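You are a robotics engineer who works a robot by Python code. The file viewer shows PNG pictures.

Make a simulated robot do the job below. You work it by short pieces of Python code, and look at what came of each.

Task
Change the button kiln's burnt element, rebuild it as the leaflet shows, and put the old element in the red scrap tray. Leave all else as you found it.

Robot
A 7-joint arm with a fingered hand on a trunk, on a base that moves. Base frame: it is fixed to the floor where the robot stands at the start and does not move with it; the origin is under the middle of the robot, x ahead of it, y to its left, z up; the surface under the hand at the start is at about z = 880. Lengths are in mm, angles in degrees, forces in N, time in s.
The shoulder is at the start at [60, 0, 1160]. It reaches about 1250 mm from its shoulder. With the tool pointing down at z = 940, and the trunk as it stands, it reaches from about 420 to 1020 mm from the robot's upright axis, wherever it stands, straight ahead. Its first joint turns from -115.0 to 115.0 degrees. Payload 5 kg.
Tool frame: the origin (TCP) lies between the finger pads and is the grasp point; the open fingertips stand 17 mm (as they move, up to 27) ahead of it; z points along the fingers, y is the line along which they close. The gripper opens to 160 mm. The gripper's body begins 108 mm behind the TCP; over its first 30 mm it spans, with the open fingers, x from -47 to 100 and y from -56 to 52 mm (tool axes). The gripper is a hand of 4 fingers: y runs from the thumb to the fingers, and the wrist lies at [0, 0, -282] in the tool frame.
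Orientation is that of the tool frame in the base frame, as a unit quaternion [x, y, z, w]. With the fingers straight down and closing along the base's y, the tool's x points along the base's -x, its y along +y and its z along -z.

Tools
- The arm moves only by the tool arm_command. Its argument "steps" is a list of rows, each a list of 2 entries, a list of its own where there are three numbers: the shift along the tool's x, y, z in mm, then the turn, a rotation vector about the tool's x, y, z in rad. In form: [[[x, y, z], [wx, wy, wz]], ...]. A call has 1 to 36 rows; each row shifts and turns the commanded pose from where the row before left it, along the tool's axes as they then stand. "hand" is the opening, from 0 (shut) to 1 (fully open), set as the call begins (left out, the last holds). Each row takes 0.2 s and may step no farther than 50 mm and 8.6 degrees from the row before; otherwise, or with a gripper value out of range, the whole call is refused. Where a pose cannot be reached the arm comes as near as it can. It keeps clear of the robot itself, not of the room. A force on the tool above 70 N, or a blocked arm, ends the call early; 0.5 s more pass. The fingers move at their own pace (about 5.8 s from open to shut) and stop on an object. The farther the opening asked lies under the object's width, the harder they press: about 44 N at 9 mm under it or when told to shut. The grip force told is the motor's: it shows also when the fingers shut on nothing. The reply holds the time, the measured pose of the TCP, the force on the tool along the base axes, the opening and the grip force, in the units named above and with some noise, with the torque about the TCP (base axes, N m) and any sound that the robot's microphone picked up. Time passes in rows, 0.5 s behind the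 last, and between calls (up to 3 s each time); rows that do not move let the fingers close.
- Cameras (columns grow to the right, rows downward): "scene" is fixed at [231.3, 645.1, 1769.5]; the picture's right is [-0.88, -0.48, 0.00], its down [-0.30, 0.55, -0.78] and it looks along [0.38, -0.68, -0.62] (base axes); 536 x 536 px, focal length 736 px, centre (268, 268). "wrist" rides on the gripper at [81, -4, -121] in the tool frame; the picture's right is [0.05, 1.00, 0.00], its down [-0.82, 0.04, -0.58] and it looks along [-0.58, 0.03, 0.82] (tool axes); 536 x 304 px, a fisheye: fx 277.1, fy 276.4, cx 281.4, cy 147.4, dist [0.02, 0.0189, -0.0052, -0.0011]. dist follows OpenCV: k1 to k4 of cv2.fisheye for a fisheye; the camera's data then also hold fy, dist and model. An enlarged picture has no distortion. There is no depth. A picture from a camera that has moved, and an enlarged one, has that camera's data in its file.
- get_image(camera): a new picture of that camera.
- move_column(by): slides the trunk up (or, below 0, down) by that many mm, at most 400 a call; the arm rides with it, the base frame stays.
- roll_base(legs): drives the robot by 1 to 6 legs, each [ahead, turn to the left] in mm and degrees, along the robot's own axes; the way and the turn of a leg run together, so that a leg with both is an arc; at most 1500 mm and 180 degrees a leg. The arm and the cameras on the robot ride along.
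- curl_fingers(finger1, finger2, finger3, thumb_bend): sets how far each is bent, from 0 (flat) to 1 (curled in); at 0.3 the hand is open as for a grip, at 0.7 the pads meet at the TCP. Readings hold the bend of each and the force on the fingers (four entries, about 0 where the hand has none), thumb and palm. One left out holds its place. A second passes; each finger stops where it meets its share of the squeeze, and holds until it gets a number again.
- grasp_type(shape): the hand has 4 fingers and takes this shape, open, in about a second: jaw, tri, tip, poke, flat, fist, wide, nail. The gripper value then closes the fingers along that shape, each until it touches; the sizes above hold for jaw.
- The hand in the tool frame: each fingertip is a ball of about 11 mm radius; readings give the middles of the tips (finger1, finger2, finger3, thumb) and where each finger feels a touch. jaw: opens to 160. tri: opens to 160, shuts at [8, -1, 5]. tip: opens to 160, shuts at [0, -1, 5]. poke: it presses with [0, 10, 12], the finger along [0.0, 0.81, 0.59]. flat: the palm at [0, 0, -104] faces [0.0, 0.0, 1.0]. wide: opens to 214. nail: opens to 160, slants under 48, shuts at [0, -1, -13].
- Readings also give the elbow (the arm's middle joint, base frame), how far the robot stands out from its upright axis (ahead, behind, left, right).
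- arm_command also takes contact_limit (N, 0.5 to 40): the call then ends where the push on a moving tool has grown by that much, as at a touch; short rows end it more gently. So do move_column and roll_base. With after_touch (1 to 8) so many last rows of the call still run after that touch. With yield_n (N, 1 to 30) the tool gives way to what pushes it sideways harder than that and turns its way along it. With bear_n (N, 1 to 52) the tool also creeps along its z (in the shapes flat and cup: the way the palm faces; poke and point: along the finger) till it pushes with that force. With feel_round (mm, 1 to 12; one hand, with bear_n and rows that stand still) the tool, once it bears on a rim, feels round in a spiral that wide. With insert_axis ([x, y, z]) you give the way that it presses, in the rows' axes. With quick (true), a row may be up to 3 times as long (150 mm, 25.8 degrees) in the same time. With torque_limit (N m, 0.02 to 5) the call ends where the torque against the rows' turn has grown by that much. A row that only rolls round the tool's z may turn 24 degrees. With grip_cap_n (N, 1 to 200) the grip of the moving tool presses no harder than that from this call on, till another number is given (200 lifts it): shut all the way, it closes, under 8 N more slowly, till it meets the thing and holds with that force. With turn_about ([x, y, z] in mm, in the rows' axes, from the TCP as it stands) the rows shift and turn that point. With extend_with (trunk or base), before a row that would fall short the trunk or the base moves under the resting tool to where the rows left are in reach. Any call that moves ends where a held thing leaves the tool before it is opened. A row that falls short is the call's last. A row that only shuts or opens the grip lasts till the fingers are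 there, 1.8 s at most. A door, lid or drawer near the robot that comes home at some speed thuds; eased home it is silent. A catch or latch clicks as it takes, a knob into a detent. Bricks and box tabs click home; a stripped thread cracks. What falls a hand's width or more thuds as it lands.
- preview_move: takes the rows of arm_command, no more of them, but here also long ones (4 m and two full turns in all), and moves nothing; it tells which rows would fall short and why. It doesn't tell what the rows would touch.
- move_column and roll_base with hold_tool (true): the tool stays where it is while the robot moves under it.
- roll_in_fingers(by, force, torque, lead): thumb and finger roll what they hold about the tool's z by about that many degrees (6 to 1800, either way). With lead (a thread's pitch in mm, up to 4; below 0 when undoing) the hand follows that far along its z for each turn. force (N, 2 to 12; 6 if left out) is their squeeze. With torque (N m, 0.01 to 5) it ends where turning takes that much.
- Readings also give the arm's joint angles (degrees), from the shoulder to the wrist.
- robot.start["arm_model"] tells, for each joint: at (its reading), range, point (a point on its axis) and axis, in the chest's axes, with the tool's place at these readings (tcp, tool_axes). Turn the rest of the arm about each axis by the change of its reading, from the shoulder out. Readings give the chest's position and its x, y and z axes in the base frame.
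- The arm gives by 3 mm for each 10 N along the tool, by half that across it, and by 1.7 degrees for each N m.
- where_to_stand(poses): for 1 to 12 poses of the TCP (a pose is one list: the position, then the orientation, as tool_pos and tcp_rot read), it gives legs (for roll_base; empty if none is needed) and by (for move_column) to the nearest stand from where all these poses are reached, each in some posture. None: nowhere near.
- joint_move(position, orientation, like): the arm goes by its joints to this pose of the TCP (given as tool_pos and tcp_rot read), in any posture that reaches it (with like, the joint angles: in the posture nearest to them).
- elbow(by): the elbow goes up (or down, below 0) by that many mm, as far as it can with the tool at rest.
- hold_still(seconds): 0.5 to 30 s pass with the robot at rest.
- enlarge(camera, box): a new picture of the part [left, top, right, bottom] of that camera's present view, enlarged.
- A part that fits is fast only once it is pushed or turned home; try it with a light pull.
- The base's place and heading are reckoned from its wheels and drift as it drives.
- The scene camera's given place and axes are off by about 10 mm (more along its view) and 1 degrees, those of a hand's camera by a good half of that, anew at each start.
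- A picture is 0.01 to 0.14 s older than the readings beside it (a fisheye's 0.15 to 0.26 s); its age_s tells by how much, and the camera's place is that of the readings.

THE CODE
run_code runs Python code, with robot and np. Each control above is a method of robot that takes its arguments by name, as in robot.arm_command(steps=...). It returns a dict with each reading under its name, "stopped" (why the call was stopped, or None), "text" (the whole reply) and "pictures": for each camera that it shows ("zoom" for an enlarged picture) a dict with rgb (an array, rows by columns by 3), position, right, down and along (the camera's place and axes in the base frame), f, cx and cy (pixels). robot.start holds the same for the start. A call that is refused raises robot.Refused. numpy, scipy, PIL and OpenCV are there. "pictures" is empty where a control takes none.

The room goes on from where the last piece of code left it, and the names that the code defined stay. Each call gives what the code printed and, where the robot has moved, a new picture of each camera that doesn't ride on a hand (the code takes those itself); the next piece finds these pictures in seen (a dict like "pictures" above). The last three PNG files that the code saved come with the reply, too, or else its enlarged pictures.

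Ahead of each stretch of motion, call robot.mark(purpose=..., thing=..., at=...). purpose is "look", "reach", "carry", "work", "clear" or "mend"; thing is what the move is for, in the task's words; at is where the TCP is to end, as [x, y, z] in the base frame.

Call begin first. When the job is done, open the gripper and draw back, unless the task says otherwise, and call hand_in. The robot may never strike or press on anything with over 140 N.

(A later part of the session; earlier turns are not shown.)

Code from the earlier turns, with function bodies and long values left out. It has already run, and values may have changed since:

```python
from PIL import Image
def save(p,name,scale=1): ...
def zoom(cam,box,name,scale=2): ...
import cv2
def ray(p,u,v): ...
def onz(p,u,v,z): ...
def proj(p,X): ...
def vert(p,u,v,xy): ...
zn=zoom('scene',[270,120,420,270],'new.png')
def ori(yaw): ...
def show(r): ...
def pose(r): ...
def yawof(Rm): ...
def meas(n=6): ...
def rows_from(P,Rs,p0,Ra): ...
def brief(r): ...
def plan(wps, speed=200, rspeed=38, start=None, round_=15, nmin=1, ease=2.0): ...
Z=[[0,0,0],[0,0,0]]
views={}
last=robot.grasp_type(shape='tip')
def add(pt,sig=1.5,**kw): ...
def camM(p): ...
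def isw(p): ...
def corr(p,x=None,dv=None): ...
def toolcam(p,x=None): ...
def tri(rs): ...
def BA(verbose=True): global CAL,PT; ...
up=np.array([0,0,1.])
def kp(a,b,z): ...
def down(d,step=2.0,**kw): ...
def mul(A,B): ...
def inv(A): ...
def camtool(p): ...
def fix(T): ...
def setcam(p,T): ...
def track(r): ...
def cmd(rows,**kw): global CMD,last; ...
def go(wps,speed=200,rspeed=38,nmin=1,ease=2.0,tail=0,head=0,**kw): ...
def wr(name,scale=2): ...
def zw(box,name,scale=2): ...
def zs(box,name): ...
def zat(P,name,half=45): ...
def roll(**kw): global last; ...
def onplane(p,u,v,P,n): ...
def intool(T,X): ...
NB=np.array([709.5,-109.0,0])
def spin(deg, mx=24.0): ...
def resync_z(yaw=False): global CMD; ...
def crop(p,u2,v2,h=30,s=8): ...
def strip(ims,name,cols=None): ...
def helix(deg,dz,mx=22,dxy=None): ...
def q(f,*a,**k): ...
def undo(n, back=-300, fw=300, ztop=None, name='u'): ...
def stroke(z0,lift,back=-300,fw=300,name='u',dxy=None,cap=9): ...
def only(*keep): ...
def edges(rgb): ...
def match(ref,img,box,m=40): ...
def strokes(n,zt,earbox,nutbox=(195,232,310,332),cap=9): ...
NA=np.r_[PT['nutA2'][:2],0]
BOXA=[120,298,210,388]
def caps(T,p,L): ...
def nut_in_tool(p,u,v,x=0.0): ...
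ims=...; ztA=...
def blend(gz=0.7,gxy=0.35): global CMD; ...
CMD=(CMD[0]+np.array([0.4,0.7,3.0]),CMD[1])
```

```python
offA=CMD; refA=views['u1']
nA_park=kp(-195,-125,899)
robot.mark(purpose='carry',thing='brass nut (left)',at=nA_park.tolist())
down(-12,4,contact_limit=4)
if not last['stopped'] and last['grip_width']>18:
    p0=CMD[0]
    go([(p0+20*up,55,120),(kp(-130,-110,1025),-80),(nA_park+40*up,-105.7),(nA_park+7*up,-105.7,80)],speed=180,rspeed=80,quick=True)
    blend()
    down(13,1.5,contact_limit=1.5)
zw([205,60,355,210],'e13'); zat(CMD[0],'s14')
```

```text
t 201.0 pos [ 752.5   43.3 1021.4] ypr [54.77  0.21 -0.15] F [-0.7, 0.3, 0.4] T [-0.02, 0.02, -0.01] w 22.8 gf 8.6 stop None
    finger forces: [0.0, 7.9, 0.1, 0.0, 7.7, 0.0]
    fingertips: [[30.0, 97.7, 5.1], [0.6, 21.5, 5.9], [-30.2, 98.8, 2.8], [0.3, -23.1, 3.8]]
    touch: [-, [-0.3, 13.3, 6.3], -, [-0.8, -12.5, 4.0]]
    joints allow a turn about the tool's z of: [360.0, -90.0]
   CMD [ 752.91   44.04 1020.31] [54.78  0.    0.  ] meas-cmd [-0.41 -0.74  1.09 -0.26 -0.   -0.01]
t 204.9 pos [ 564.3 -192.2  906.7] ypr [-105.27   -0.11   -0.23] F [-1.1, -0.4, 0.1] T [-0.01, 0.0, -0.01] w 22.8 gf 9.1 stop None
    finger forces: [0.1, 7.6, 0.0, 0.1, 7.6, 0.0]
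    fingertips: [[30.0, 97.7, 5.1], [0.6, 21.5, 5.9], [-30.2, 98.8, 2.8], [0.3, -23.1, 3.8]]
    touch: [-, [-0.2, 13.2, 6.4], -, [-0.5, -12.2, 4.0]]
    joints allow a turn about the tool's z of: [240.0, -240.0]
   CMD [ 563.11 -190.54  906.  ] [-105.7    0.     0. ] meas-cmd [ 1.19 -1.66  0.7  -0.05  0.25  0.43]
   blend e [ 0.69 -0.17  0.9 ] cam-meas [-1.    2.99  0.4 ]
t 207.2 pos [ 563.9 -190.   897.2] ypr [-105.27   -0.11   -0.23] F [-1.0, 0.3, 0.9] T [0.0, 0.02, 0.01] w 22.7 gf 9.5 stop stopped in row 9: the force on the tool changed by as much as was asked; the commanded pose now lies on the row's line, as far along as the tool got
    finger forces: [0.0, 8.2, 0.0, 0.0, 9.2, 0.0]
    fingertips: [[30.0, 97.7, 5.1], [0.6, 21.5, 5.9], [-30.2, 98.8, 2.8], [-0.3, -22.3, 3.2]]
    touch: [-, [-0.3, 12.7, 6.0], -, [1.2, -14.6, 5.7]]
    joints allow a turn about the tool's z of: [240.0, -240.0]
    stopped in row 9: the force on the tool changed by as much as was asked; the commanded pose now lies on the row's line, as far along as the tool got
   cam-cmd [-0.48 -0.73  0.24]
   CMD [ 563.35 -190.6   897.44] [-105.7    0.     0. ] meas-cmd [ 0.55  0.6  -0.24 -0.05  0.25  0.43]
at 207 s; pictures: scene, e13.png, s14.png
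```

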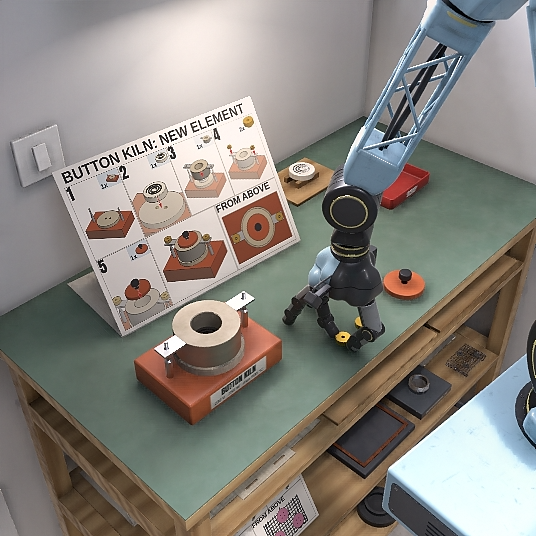

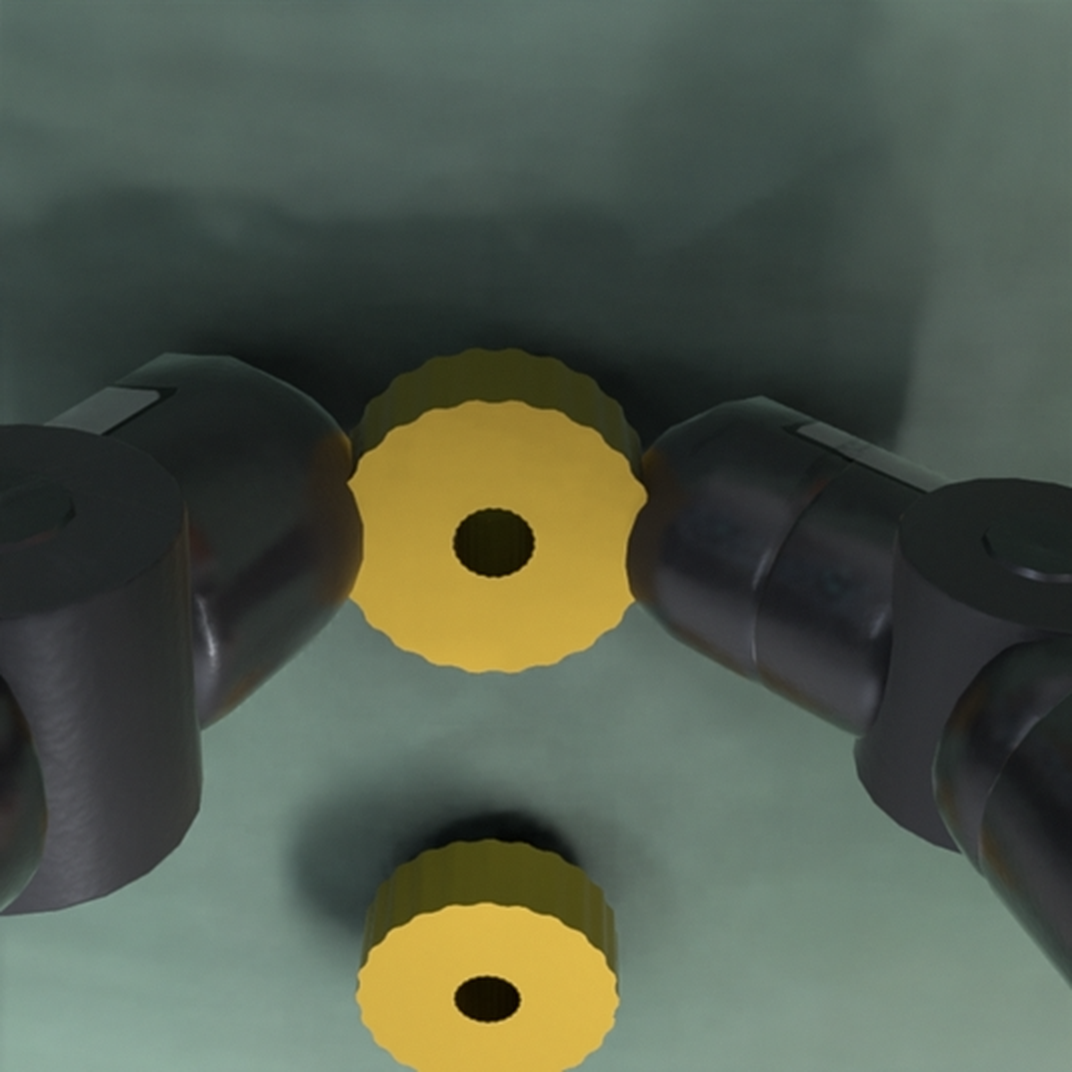

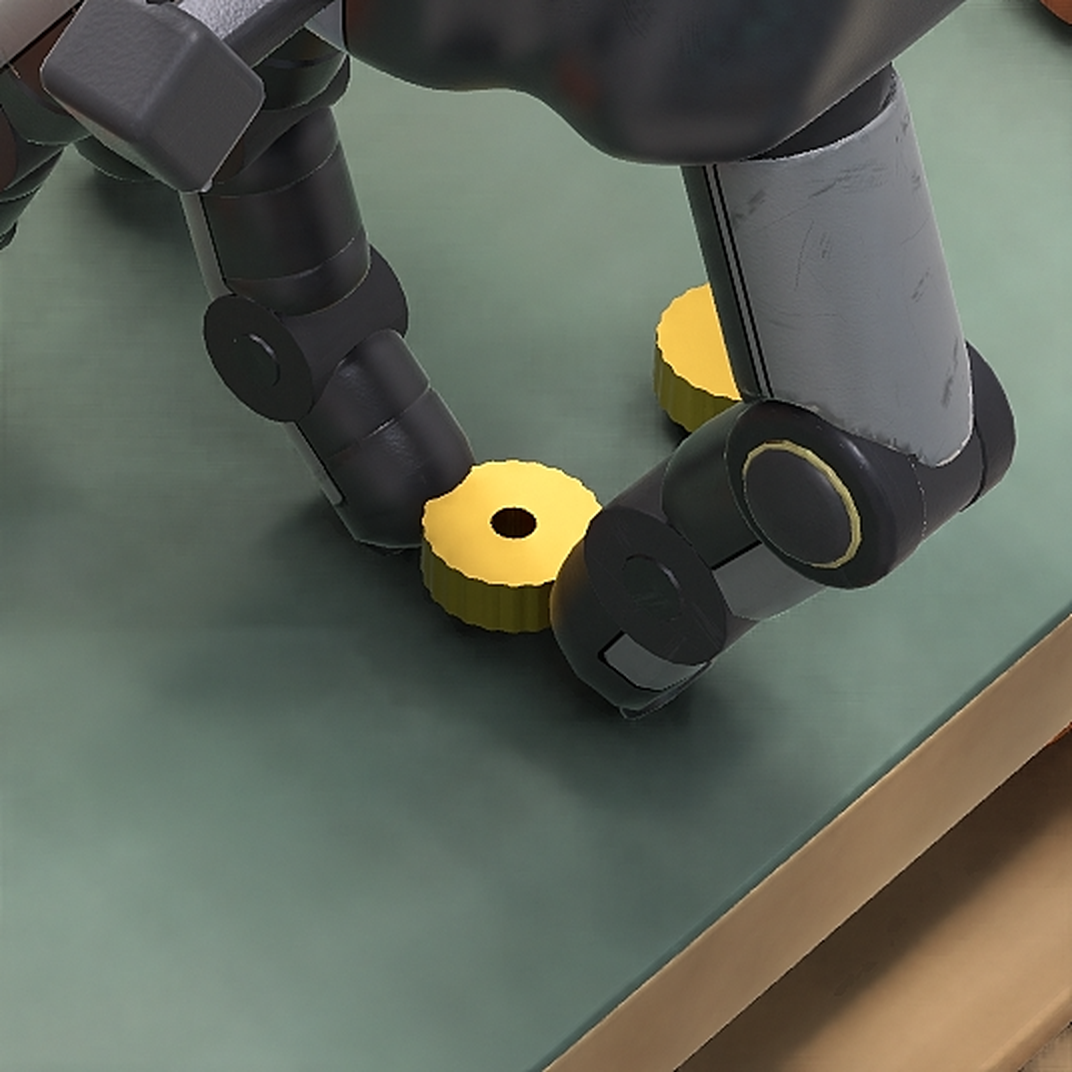

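```python
nA_park=CMD
K2=(NA+NB)/2; Y2=-90-np.degrees(np.arctan2(*(NA-NB)[:2])); print(K2,Y2)
vx=ori(Y2).apply([1,0,0]); vy=ori(Y2).apply([0,1,0])
robot.mark(purpose='clear',thing='brass nut (left)',at=(CMD[0]+30*up).tolist())
q(cmd,[Z],hand=0.21)
robot.mark(purpose='reach',thing='kiln chamber',at=(K2+972*up).tolist())
p0=CMD[0]; b=np.r_[p0[:2],0]; d=K2-b
go([(p0+25*up,Y2,90),(b+0.15*d+1020*up,Y2),(b+0.6*d+1060*up,Y2),(K2+1045*up,Y2)],speed=180,hand=1.0); blend()
last=robot.grasp_type(shape='jaw'); brief(last)
e14=zw([175,0,385,210],'e14'); zs([120,265,290,435],'zk4'); zs([310,285,400,375],'s15')
```

```text
[730.97 -32.74   0.  ] -105.72622138735846
t 208.8 z 897.4 yaw -106 e [ 0.55  0.6  -0.14] F [-0.1, -0.01, 1.17] Tz 0.03 w 36.3 gf 7.1 stop None []
t 211.6 pos [ 729.9  -31.8 1045.2] ypr [-105.37   -0.18   -0.14] F [0.0, 0.3, 0.0] T [0.01, 0.03, 0.02] w 159.1 gf 0.0 stop None
    finger forces: [0.0, 0.1, 0.0, 0.1, 0.0, 0.0]
    fingertips: [[30.2, 125.3, -14.9], [-0.2, 91.0, 6.1], [-29.4, 122.3, -13.1], [-0.2, -92.7, 4.0]]
    joints allow a turn about the tool's z of: [150.0, -250.0]
   CMD [ 730.97  -32.74 1045.  ] [-105.73    0.      0.  ] meas-cmd [-1.07  0.94  0.2  -0.14  0.18  0.36]
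   blend e [-1.38  1.32  0.08] cam-meas [-0.62  0.75 -0.24]
t 212.5 pos [ 729.8  -31.8 1045.3] ypr [-105.37   -0.16    0.02] F [0.5, -0.4, 0.3] T [-0.02, -0.01, -0.01] w 158.8 gf 0.1 stop None
    finger forces: [0.0, 0.0, 0.0, 0.0, 0.0, 0.1]
    fingertips: [[30.0, 91.0, 5.5], [-0.2, 91.0, 6.1], [-30.3, 92.3, 6.3], [-0.2, -92.7, 4.0]]
at 213 s; pictures: scene, e14.png, zk4.png, s15.png
```

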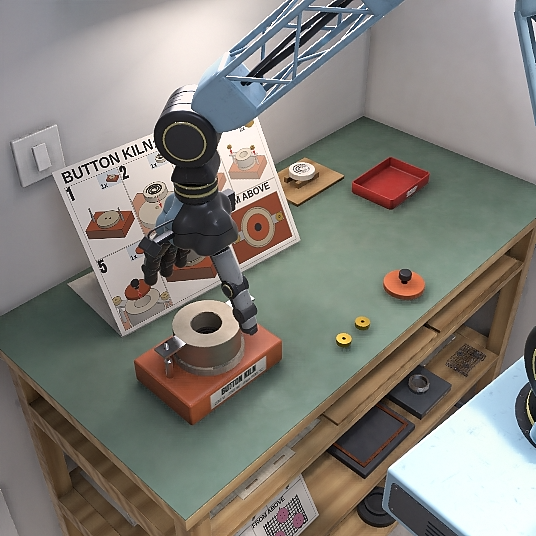

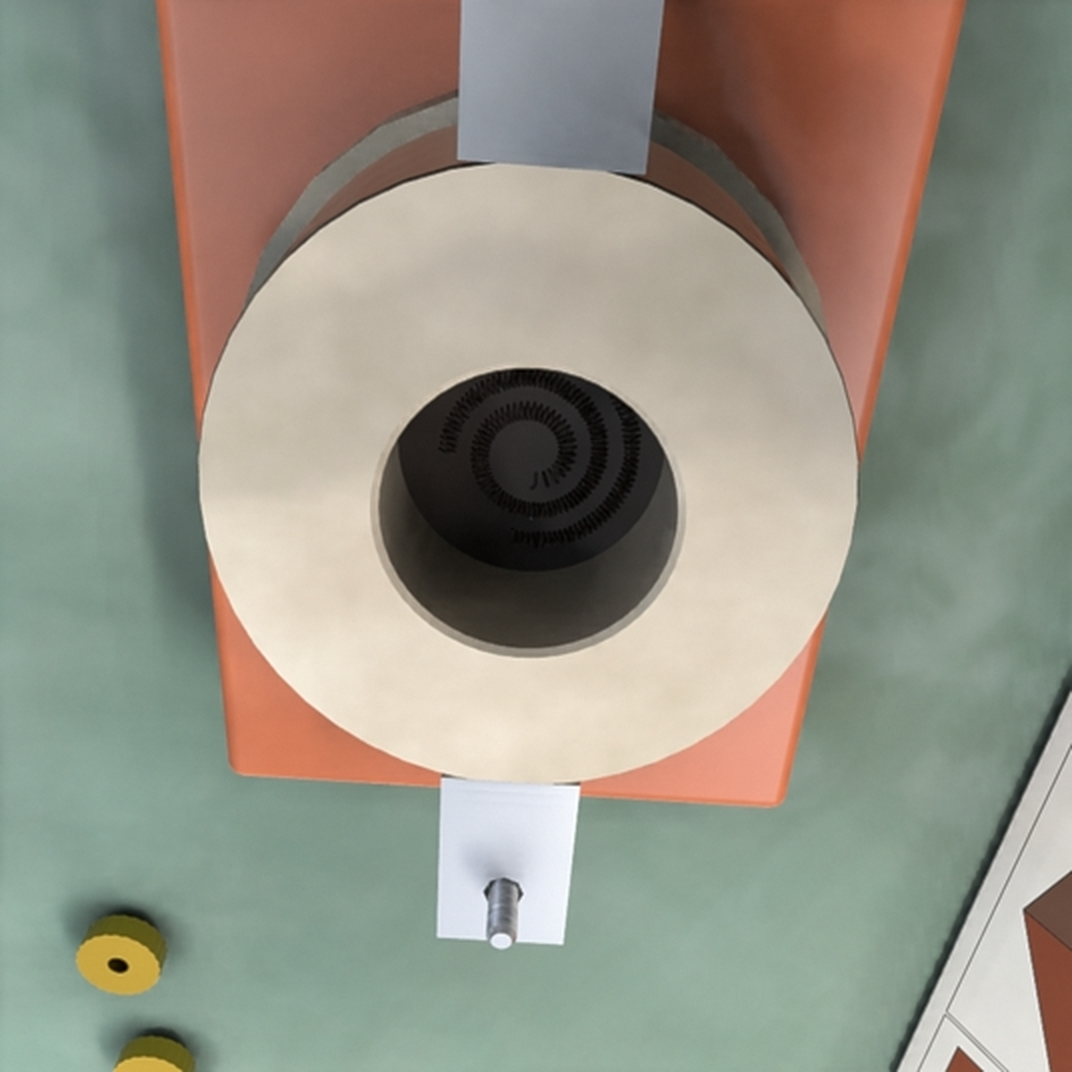

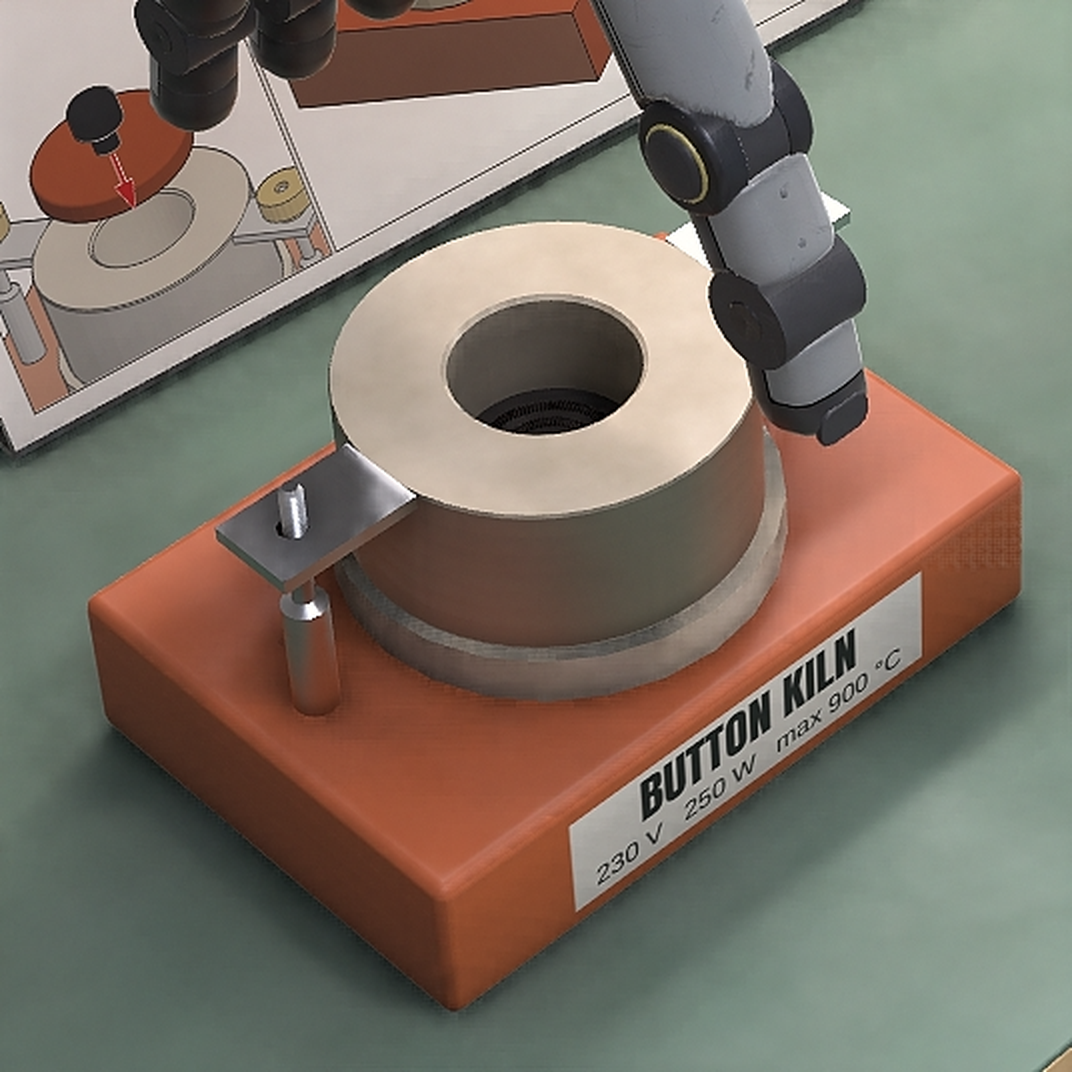

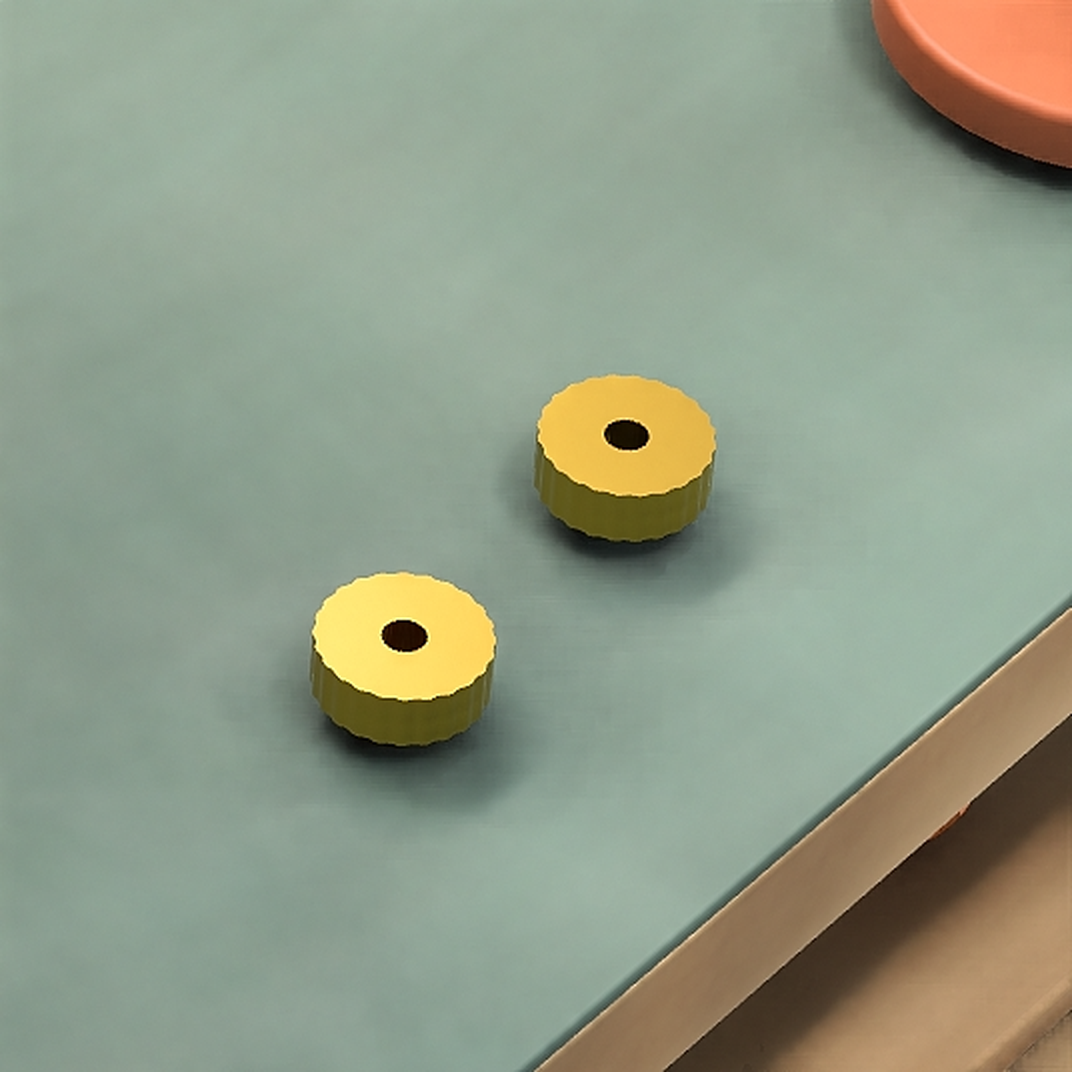

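```python
c=corr(e14)
print(onz(c,501.5/2,941/2,1001.1))
E=[onz(c,u/2,v/2,988.1) for u,v in [(458,159),(646,174),(441,778),(580,786)]]; print(np.mean(E,0),np.degrees(np.arctan2(*(E[0]+E[1]-E[2]-E[3])[:2])), np.linalg.norm(onz(c,199/2,470/2,988)-onz(c,858/2,490/2,988)))
gC=K2+973*up+0.7*vy
go([(gC,Y2)],speed=80,hand=0.76); blend()
zw([130,0,430,300],'e15')
cmd([Z]*5,hand=0.4,grip_cap_n=22)
zw([130,0,430,300],'e16'); zs([120,265,290,435],'zk5')
```

```text
[ 709.22 -110.49 1001.1 ]
[731.46 -33.22 988.1 ] 16.132711902215473 104.64986150441577
t 214.4 pos [732.3 -33.8 972.9] ypr [-105.37   -0.16    0.02] F [0.4, 0.2, -0.1] T [0.02, -0.04, 0.01] w 122.4 gf 0.0 stop None
    finger forces: [0.0, 0.0, 0.1, 0.1, 0.1, 0.1]
    fingertips: [[29.7, 72.4, 6.8], [-0.7, 72.2, 5.1], [-29.6, 72.2, 5.8], [0.2, -74.3, 4.2]]
    joints allow a turn about the tool's z of: [210.0, -250.0]
   CMD [731.65 -32.93 973.  ] [-105.73    0.      0.  ] meas-cmd [ 0.65 -0.87 -0.1  -0.16  0.02  0.36]
   blend e [ 0.02 -0.88 -0.25] cam-meas [-1.26 -0.01 -0.31]
t 216.6 pos [732.4 -33.9 972.7] ypr [-105.37   -0.16    0.02] F [0.7, -0.4, -0.4] T [-0.03, -0.12, 0.01] w 90.3 gf 22.5 stop None
    mean force: [0.42, -0.15, -0.08]
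    finger forces: [8.2, 8.8, 7.3, 0.1, 24.0, 0.0]
    fingertips: [[30.4, 51.2, 6.2], [-0.2, 59.1, 6.3], [-30.2, 49.1, 6.2], [0.4, -64.0, 3.2]]
    touch: [[25.7, 44.7, 4.8], [1.3, 51.3, 6.0], [-25.5, 43.0, 6.2], [1.7, -54.0, 3.3]]
    joints allow a turn about the tool's z of: [210.0, -250.0]
   CMD [731.66 -33.24 972.82] [-105.73    0.      0.  ] meas-cmd [ 0.74 -0.66 -0.12 -0.16  0.02  0.36]
at 217 s; pictures: scene, e15.png, e16.png, zk5.png
```

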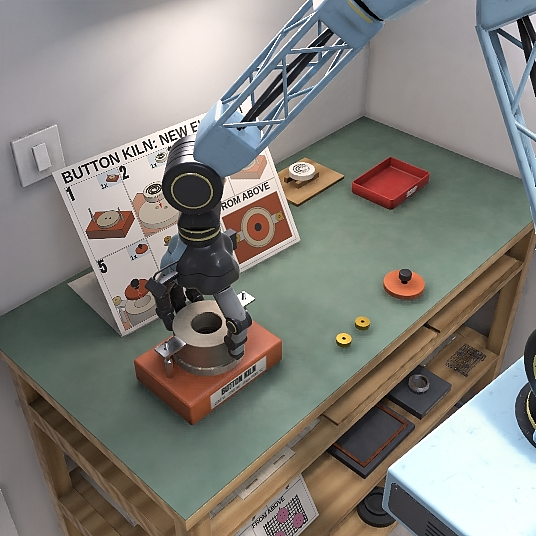

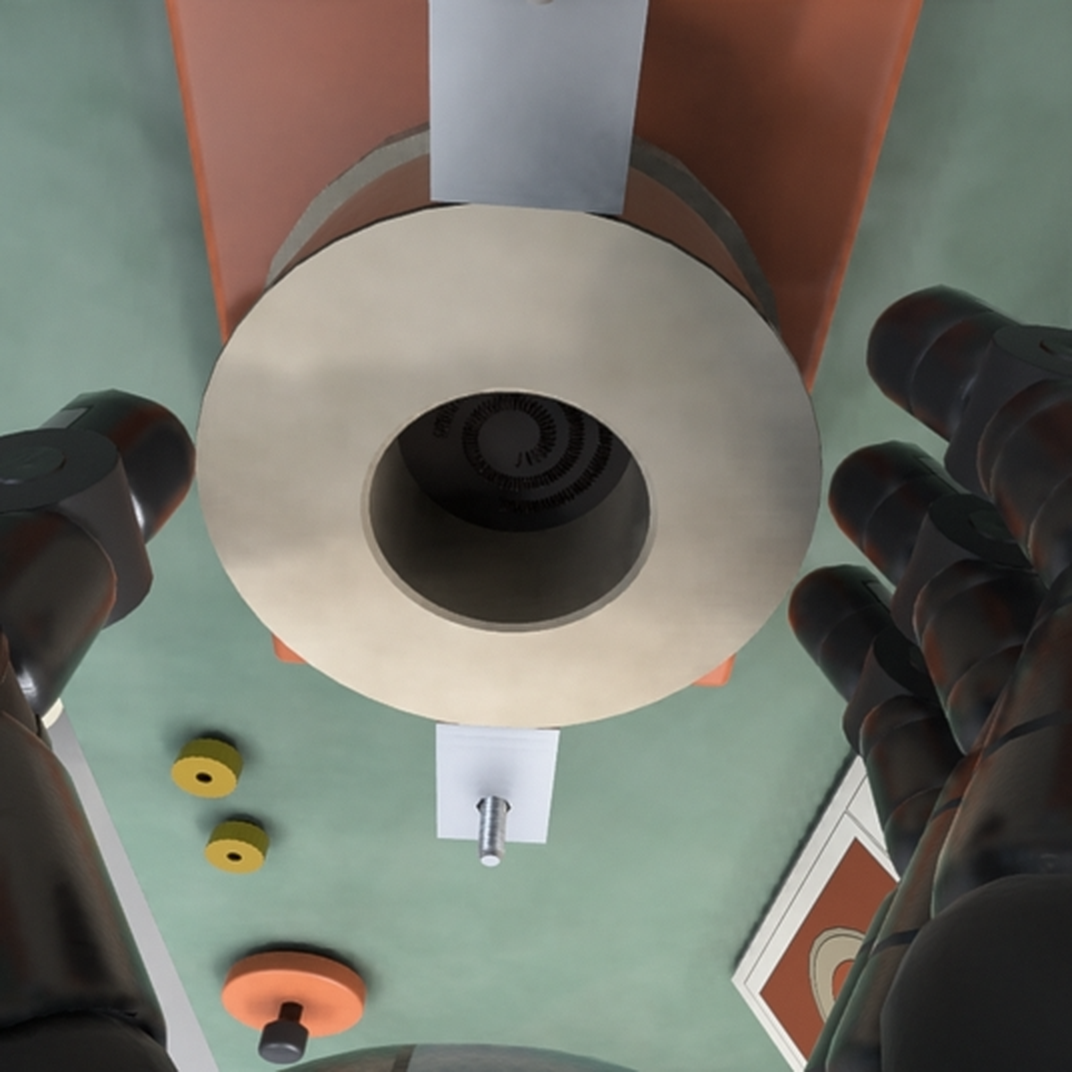

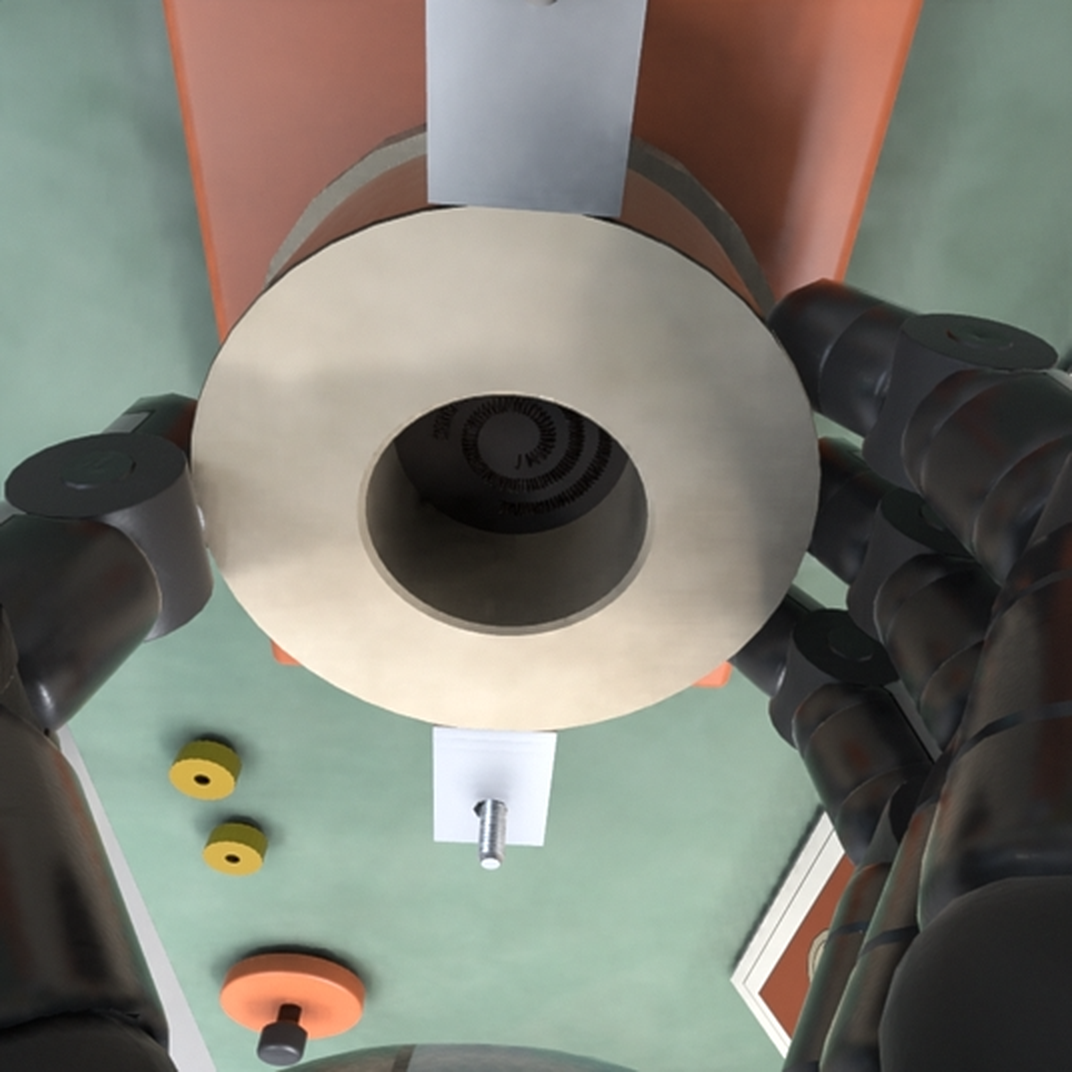

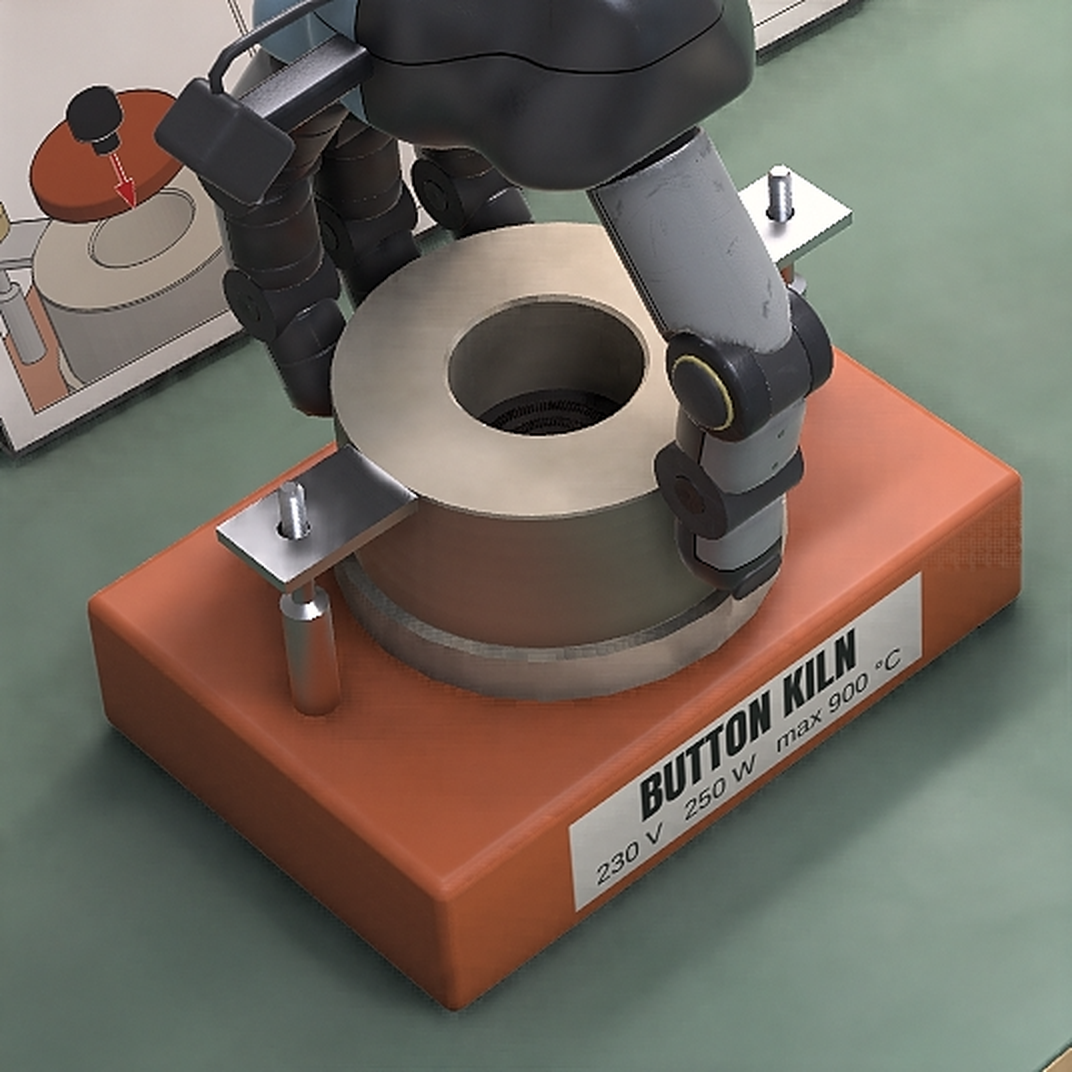

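```python
ch_pick=CMD
zw([240,215,310,285],'refChB'); zw([225,0,335,10],'refChA'); only()
ch_park=kp(-305,-12,914)
robot.mark(purpose='carry',thing='kiln chamber',at=ch_park.tolist())
down(-24,4,contact_limit=14)
zw([130,0,430,300],'e17'); zs([120,265,290,435],'zk6')
if not last['stopped']:
    p0=CMD[0]; b=np.r_[p0[:2],0]; d=np.r_[ch_park[:2],0]-b
    go([(b+1050*up,Y2,120),(b+0.2*d+1062*up,Y2),(b+0.55*d+1055*up,Y2),(b+0.97*d+975*up,Y2),(ch_park+10*up,Y2,100)],speed=180); blend()
    down(18,2,contact_limit=4)
zs([120,265,290,435],'zk7'); only('e17','zk7'); zw([130,0,430,300],'e18')
```

```text
t 218.2 pos [732.8 -32.6 996.9] ypr [-105.37   -0.25   -0.05] F [-0.1, 0.1, -2.4] T [0.0, -0.05, 0.01] w 90.3 gf 21.6 stop None
    finger forces: [8.1, 9.0, 7.1, 0.0, 24.0, 0.0]
    fingertips: [[30.4, 51.2, 6.2], [-0.2, 59.1, 6.3], [-30.2, 49.1, 6.2], [0.4, -64.0, 3.2]]
    touch: [[25.9, 44.7, 5.9], [1.1, 51.3, 6.3], [-25.7, 41.6, 5.2], [2.8, -55.4, 3.5]]
    joints allow a turn about the tool's z of: [210.0, -250.0]
   CMD [731.66 -33.24 996.82] [-105.73    0.      0.  ] meas-cmd [ 1.14  0.64  0.08 -0.23  0.11  0.36]
t 221.8 pos [ 645.9 -326.3  924.7] ypr [-105.37   -0.09   -0.07] F [-0.8, -0.2, -4.0] T [-0.03, 0.01, -0.02] w 90.3 gf 21.9 stop None
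    finger forces: [8.0, 8.8, 6.9, 0.1, 24.0, 0.0]
    fingertips: [[30.4, 51.2, 6.2], [-0.2, 59.1, 6.3], [-30.2, 49.1, 6.2], [0.4, -64.0, 3.2]]
    touch: [[26.1, 45.2, 6.1], [0.4, 50.6, 5.8], [-25.5, 42.6, 6.4], [2.3, -53.6, 3.5]]
    joints allow a turn about the tool's z of: [250.0, -220.0]
   CMD [ 644.97 -325.33  924.  ] [-105.73    0.      0.  ] meas-cmd [ 0.93 -0.97  0.7  -0.07  0.09  0.36]
   blend e [ 0.23 -0.97  1.08] cam-meas [-1.4   0.01  0.76]
t 223.9 pos [ 645.3 -326.4  913.5] ypr [-105.37   -0.23    0.11] F [-0.6, -0.4, -1.5] T [-0.05, -0.08, 0.01] w 90.2 gf 22.3 stop stopped in row 8: the force on the tool changed by as much as was asked; the commanded pose now lies on the row's line, as far along as the tool got
    finger forces: [8.1, 8.7, 7.3, 0.0, 24.1, 0.0]
    fingertips: [[30.4, 51.2, 6.2], [-0.2, 59.1, 6.3], [-30.2, 49.1, 6.2], [0.4, -64.0, 3.2]]
    touch: [[25.3, 45.0, 6.2], [1.2, 51.4, 5.4], [-26.6, 42.1, 6.7], [1.6, -55.2, 2.5]]
    joints allow a turn about the tool's z of: [250.0, -220.0]
    stopped in row 8: the force on the tool changed by as much as was asked; the commanded pose now lies on the row's line, as far along as the tool got
   cam-cmd [-1.01 -0.69 -0.06]
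   CMD [ 645.05 -325.67  913.44] [-105.73    0.      0.  ] meas-cmd [ 0.25 -0.73  0.06 -0.25 -0.05  0.36]
at 224 s; pictures: scene, e17.png, zk7.png, e18.png
```

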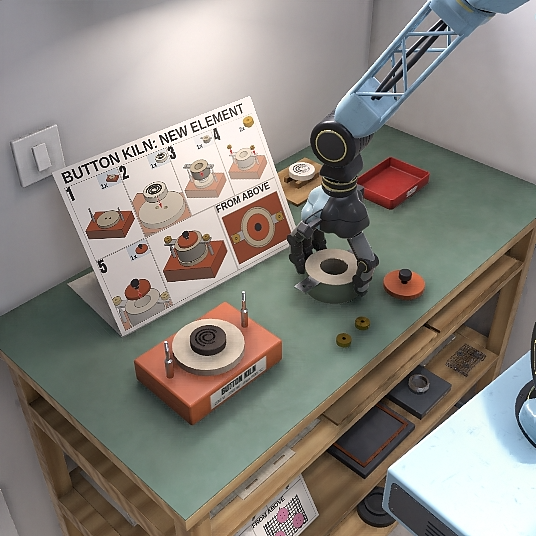

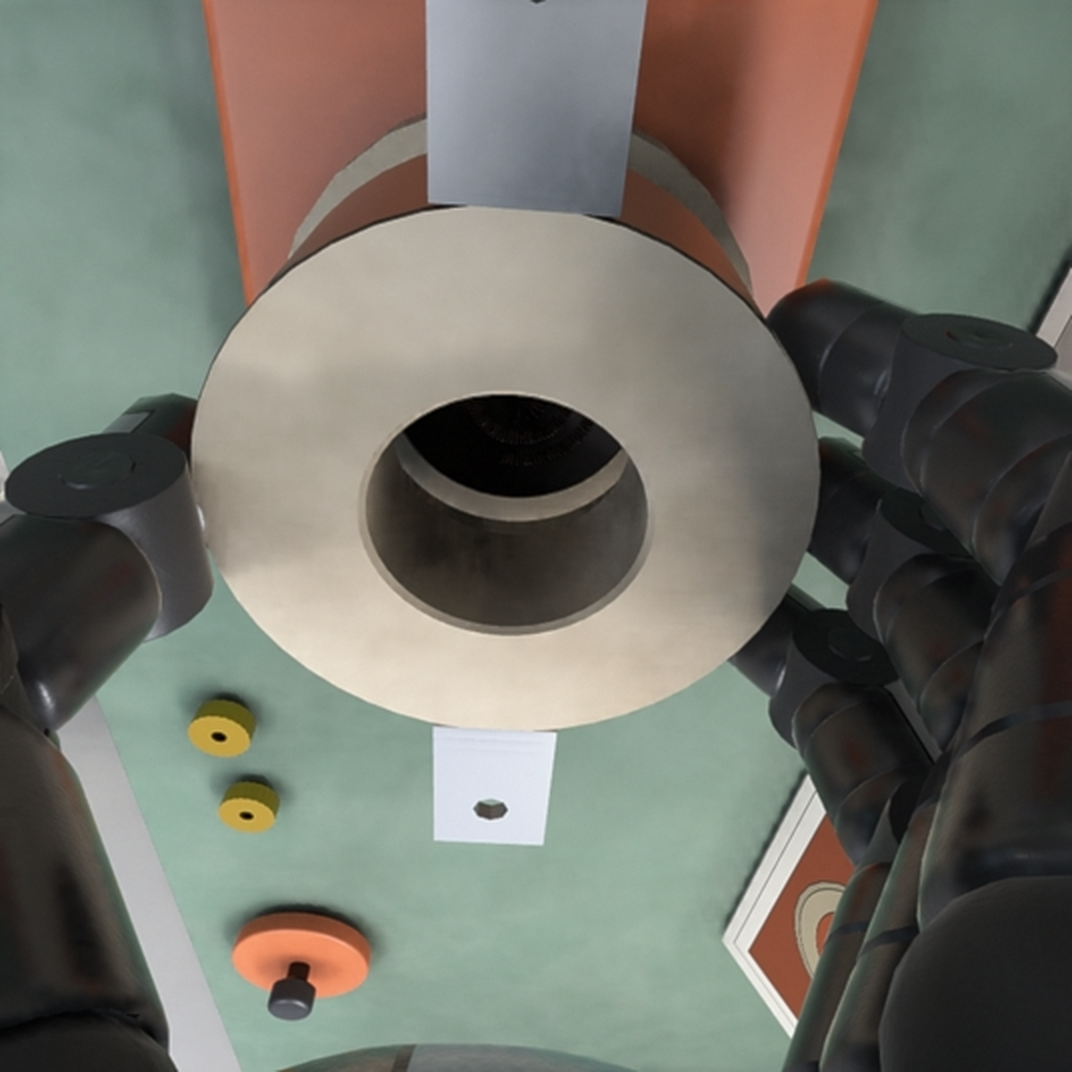

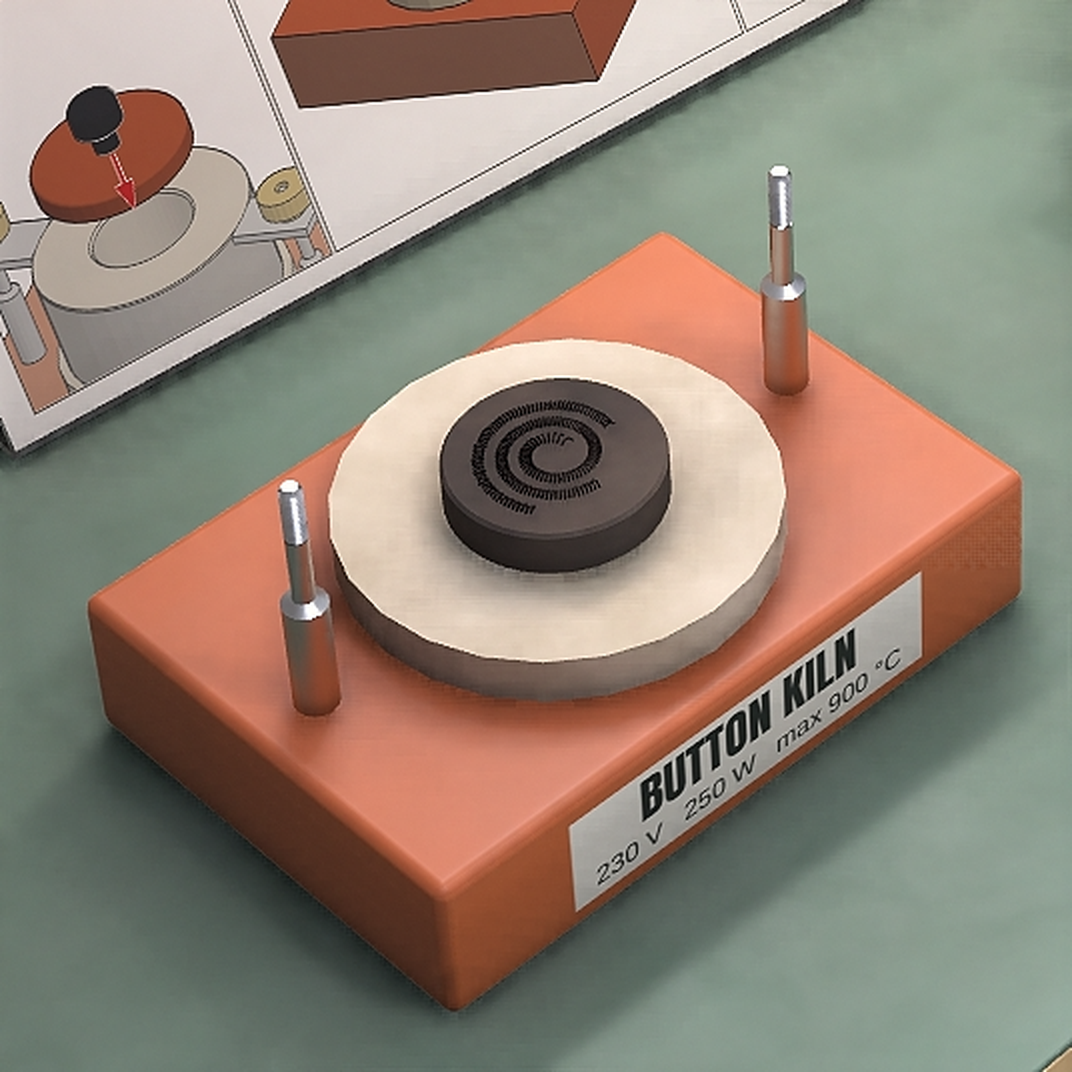

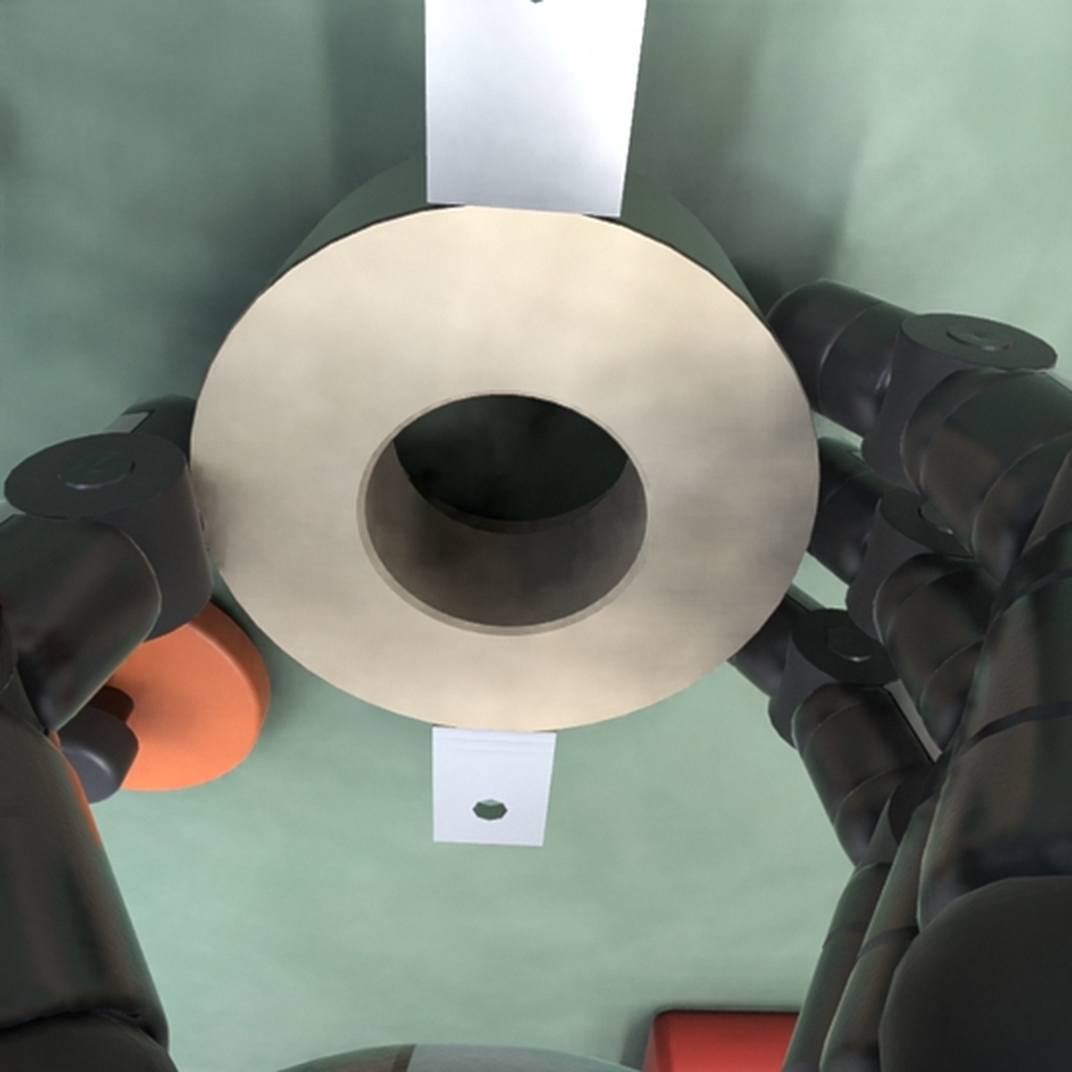

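```python
ch_park=CMD
so=zs([183,315,233,365],'so'); sn=zs([280,150,324,194],'sn')
def ortho(p,C,z,yaw=Y2,half=36,s=12,cam=None):
    # view from above: up = tool x at that yaw, right = tool y
    ex=ori(yaw).apply([1,0,0]); ey=ori(yaw).apply([0,1,0]); n=int(2*half*s)
    g=(np.arange(n)+0.5)/s-half; Yg,Xg=np.meshgrid(g,-g)
    P=np.r_[C[:2],z]+Xg.reshape(-1,1)*ex+Yg.reshape(-1,1)*ey
    uv=proj(cam or corr(p),P).astype(np.float32)-0.5
    return cv2.remap(np.asarray(p['rgb']),uv[:,0].reshape(n,n),uv[:,1].reshape(n,n),cv2.INTER_CUBIC)
def grid(im,half=36,s=12,rad=(28,)):
    im=im.copy(); c=int(half*s)
    cv2.line(im,(c,0),(c,2*c),(0,255,0),1); cv2.line(im,(0,c),(2*c,c),(0,255,0),1)
    for r_ in rad: cv2.circle(im,(c,c),int(r_*s),(255,0,0),1,cv2.LINE_AA)
    return Image.fromarray(im)
def gam(im,g=0.55): return (255*(im/255.)**g).astype(np.uint8)
NE=onz(corr(zn),228/2,352/2,916); print(NE)
strip([grid(gam(ortho(so,K2,955))),grid(ortho(sn,NE,916))],'o.png')
```

```text
[ 862.03 -616.45  916.  ]
at 224 s; pictures: so.png, sn.png, o.png
```

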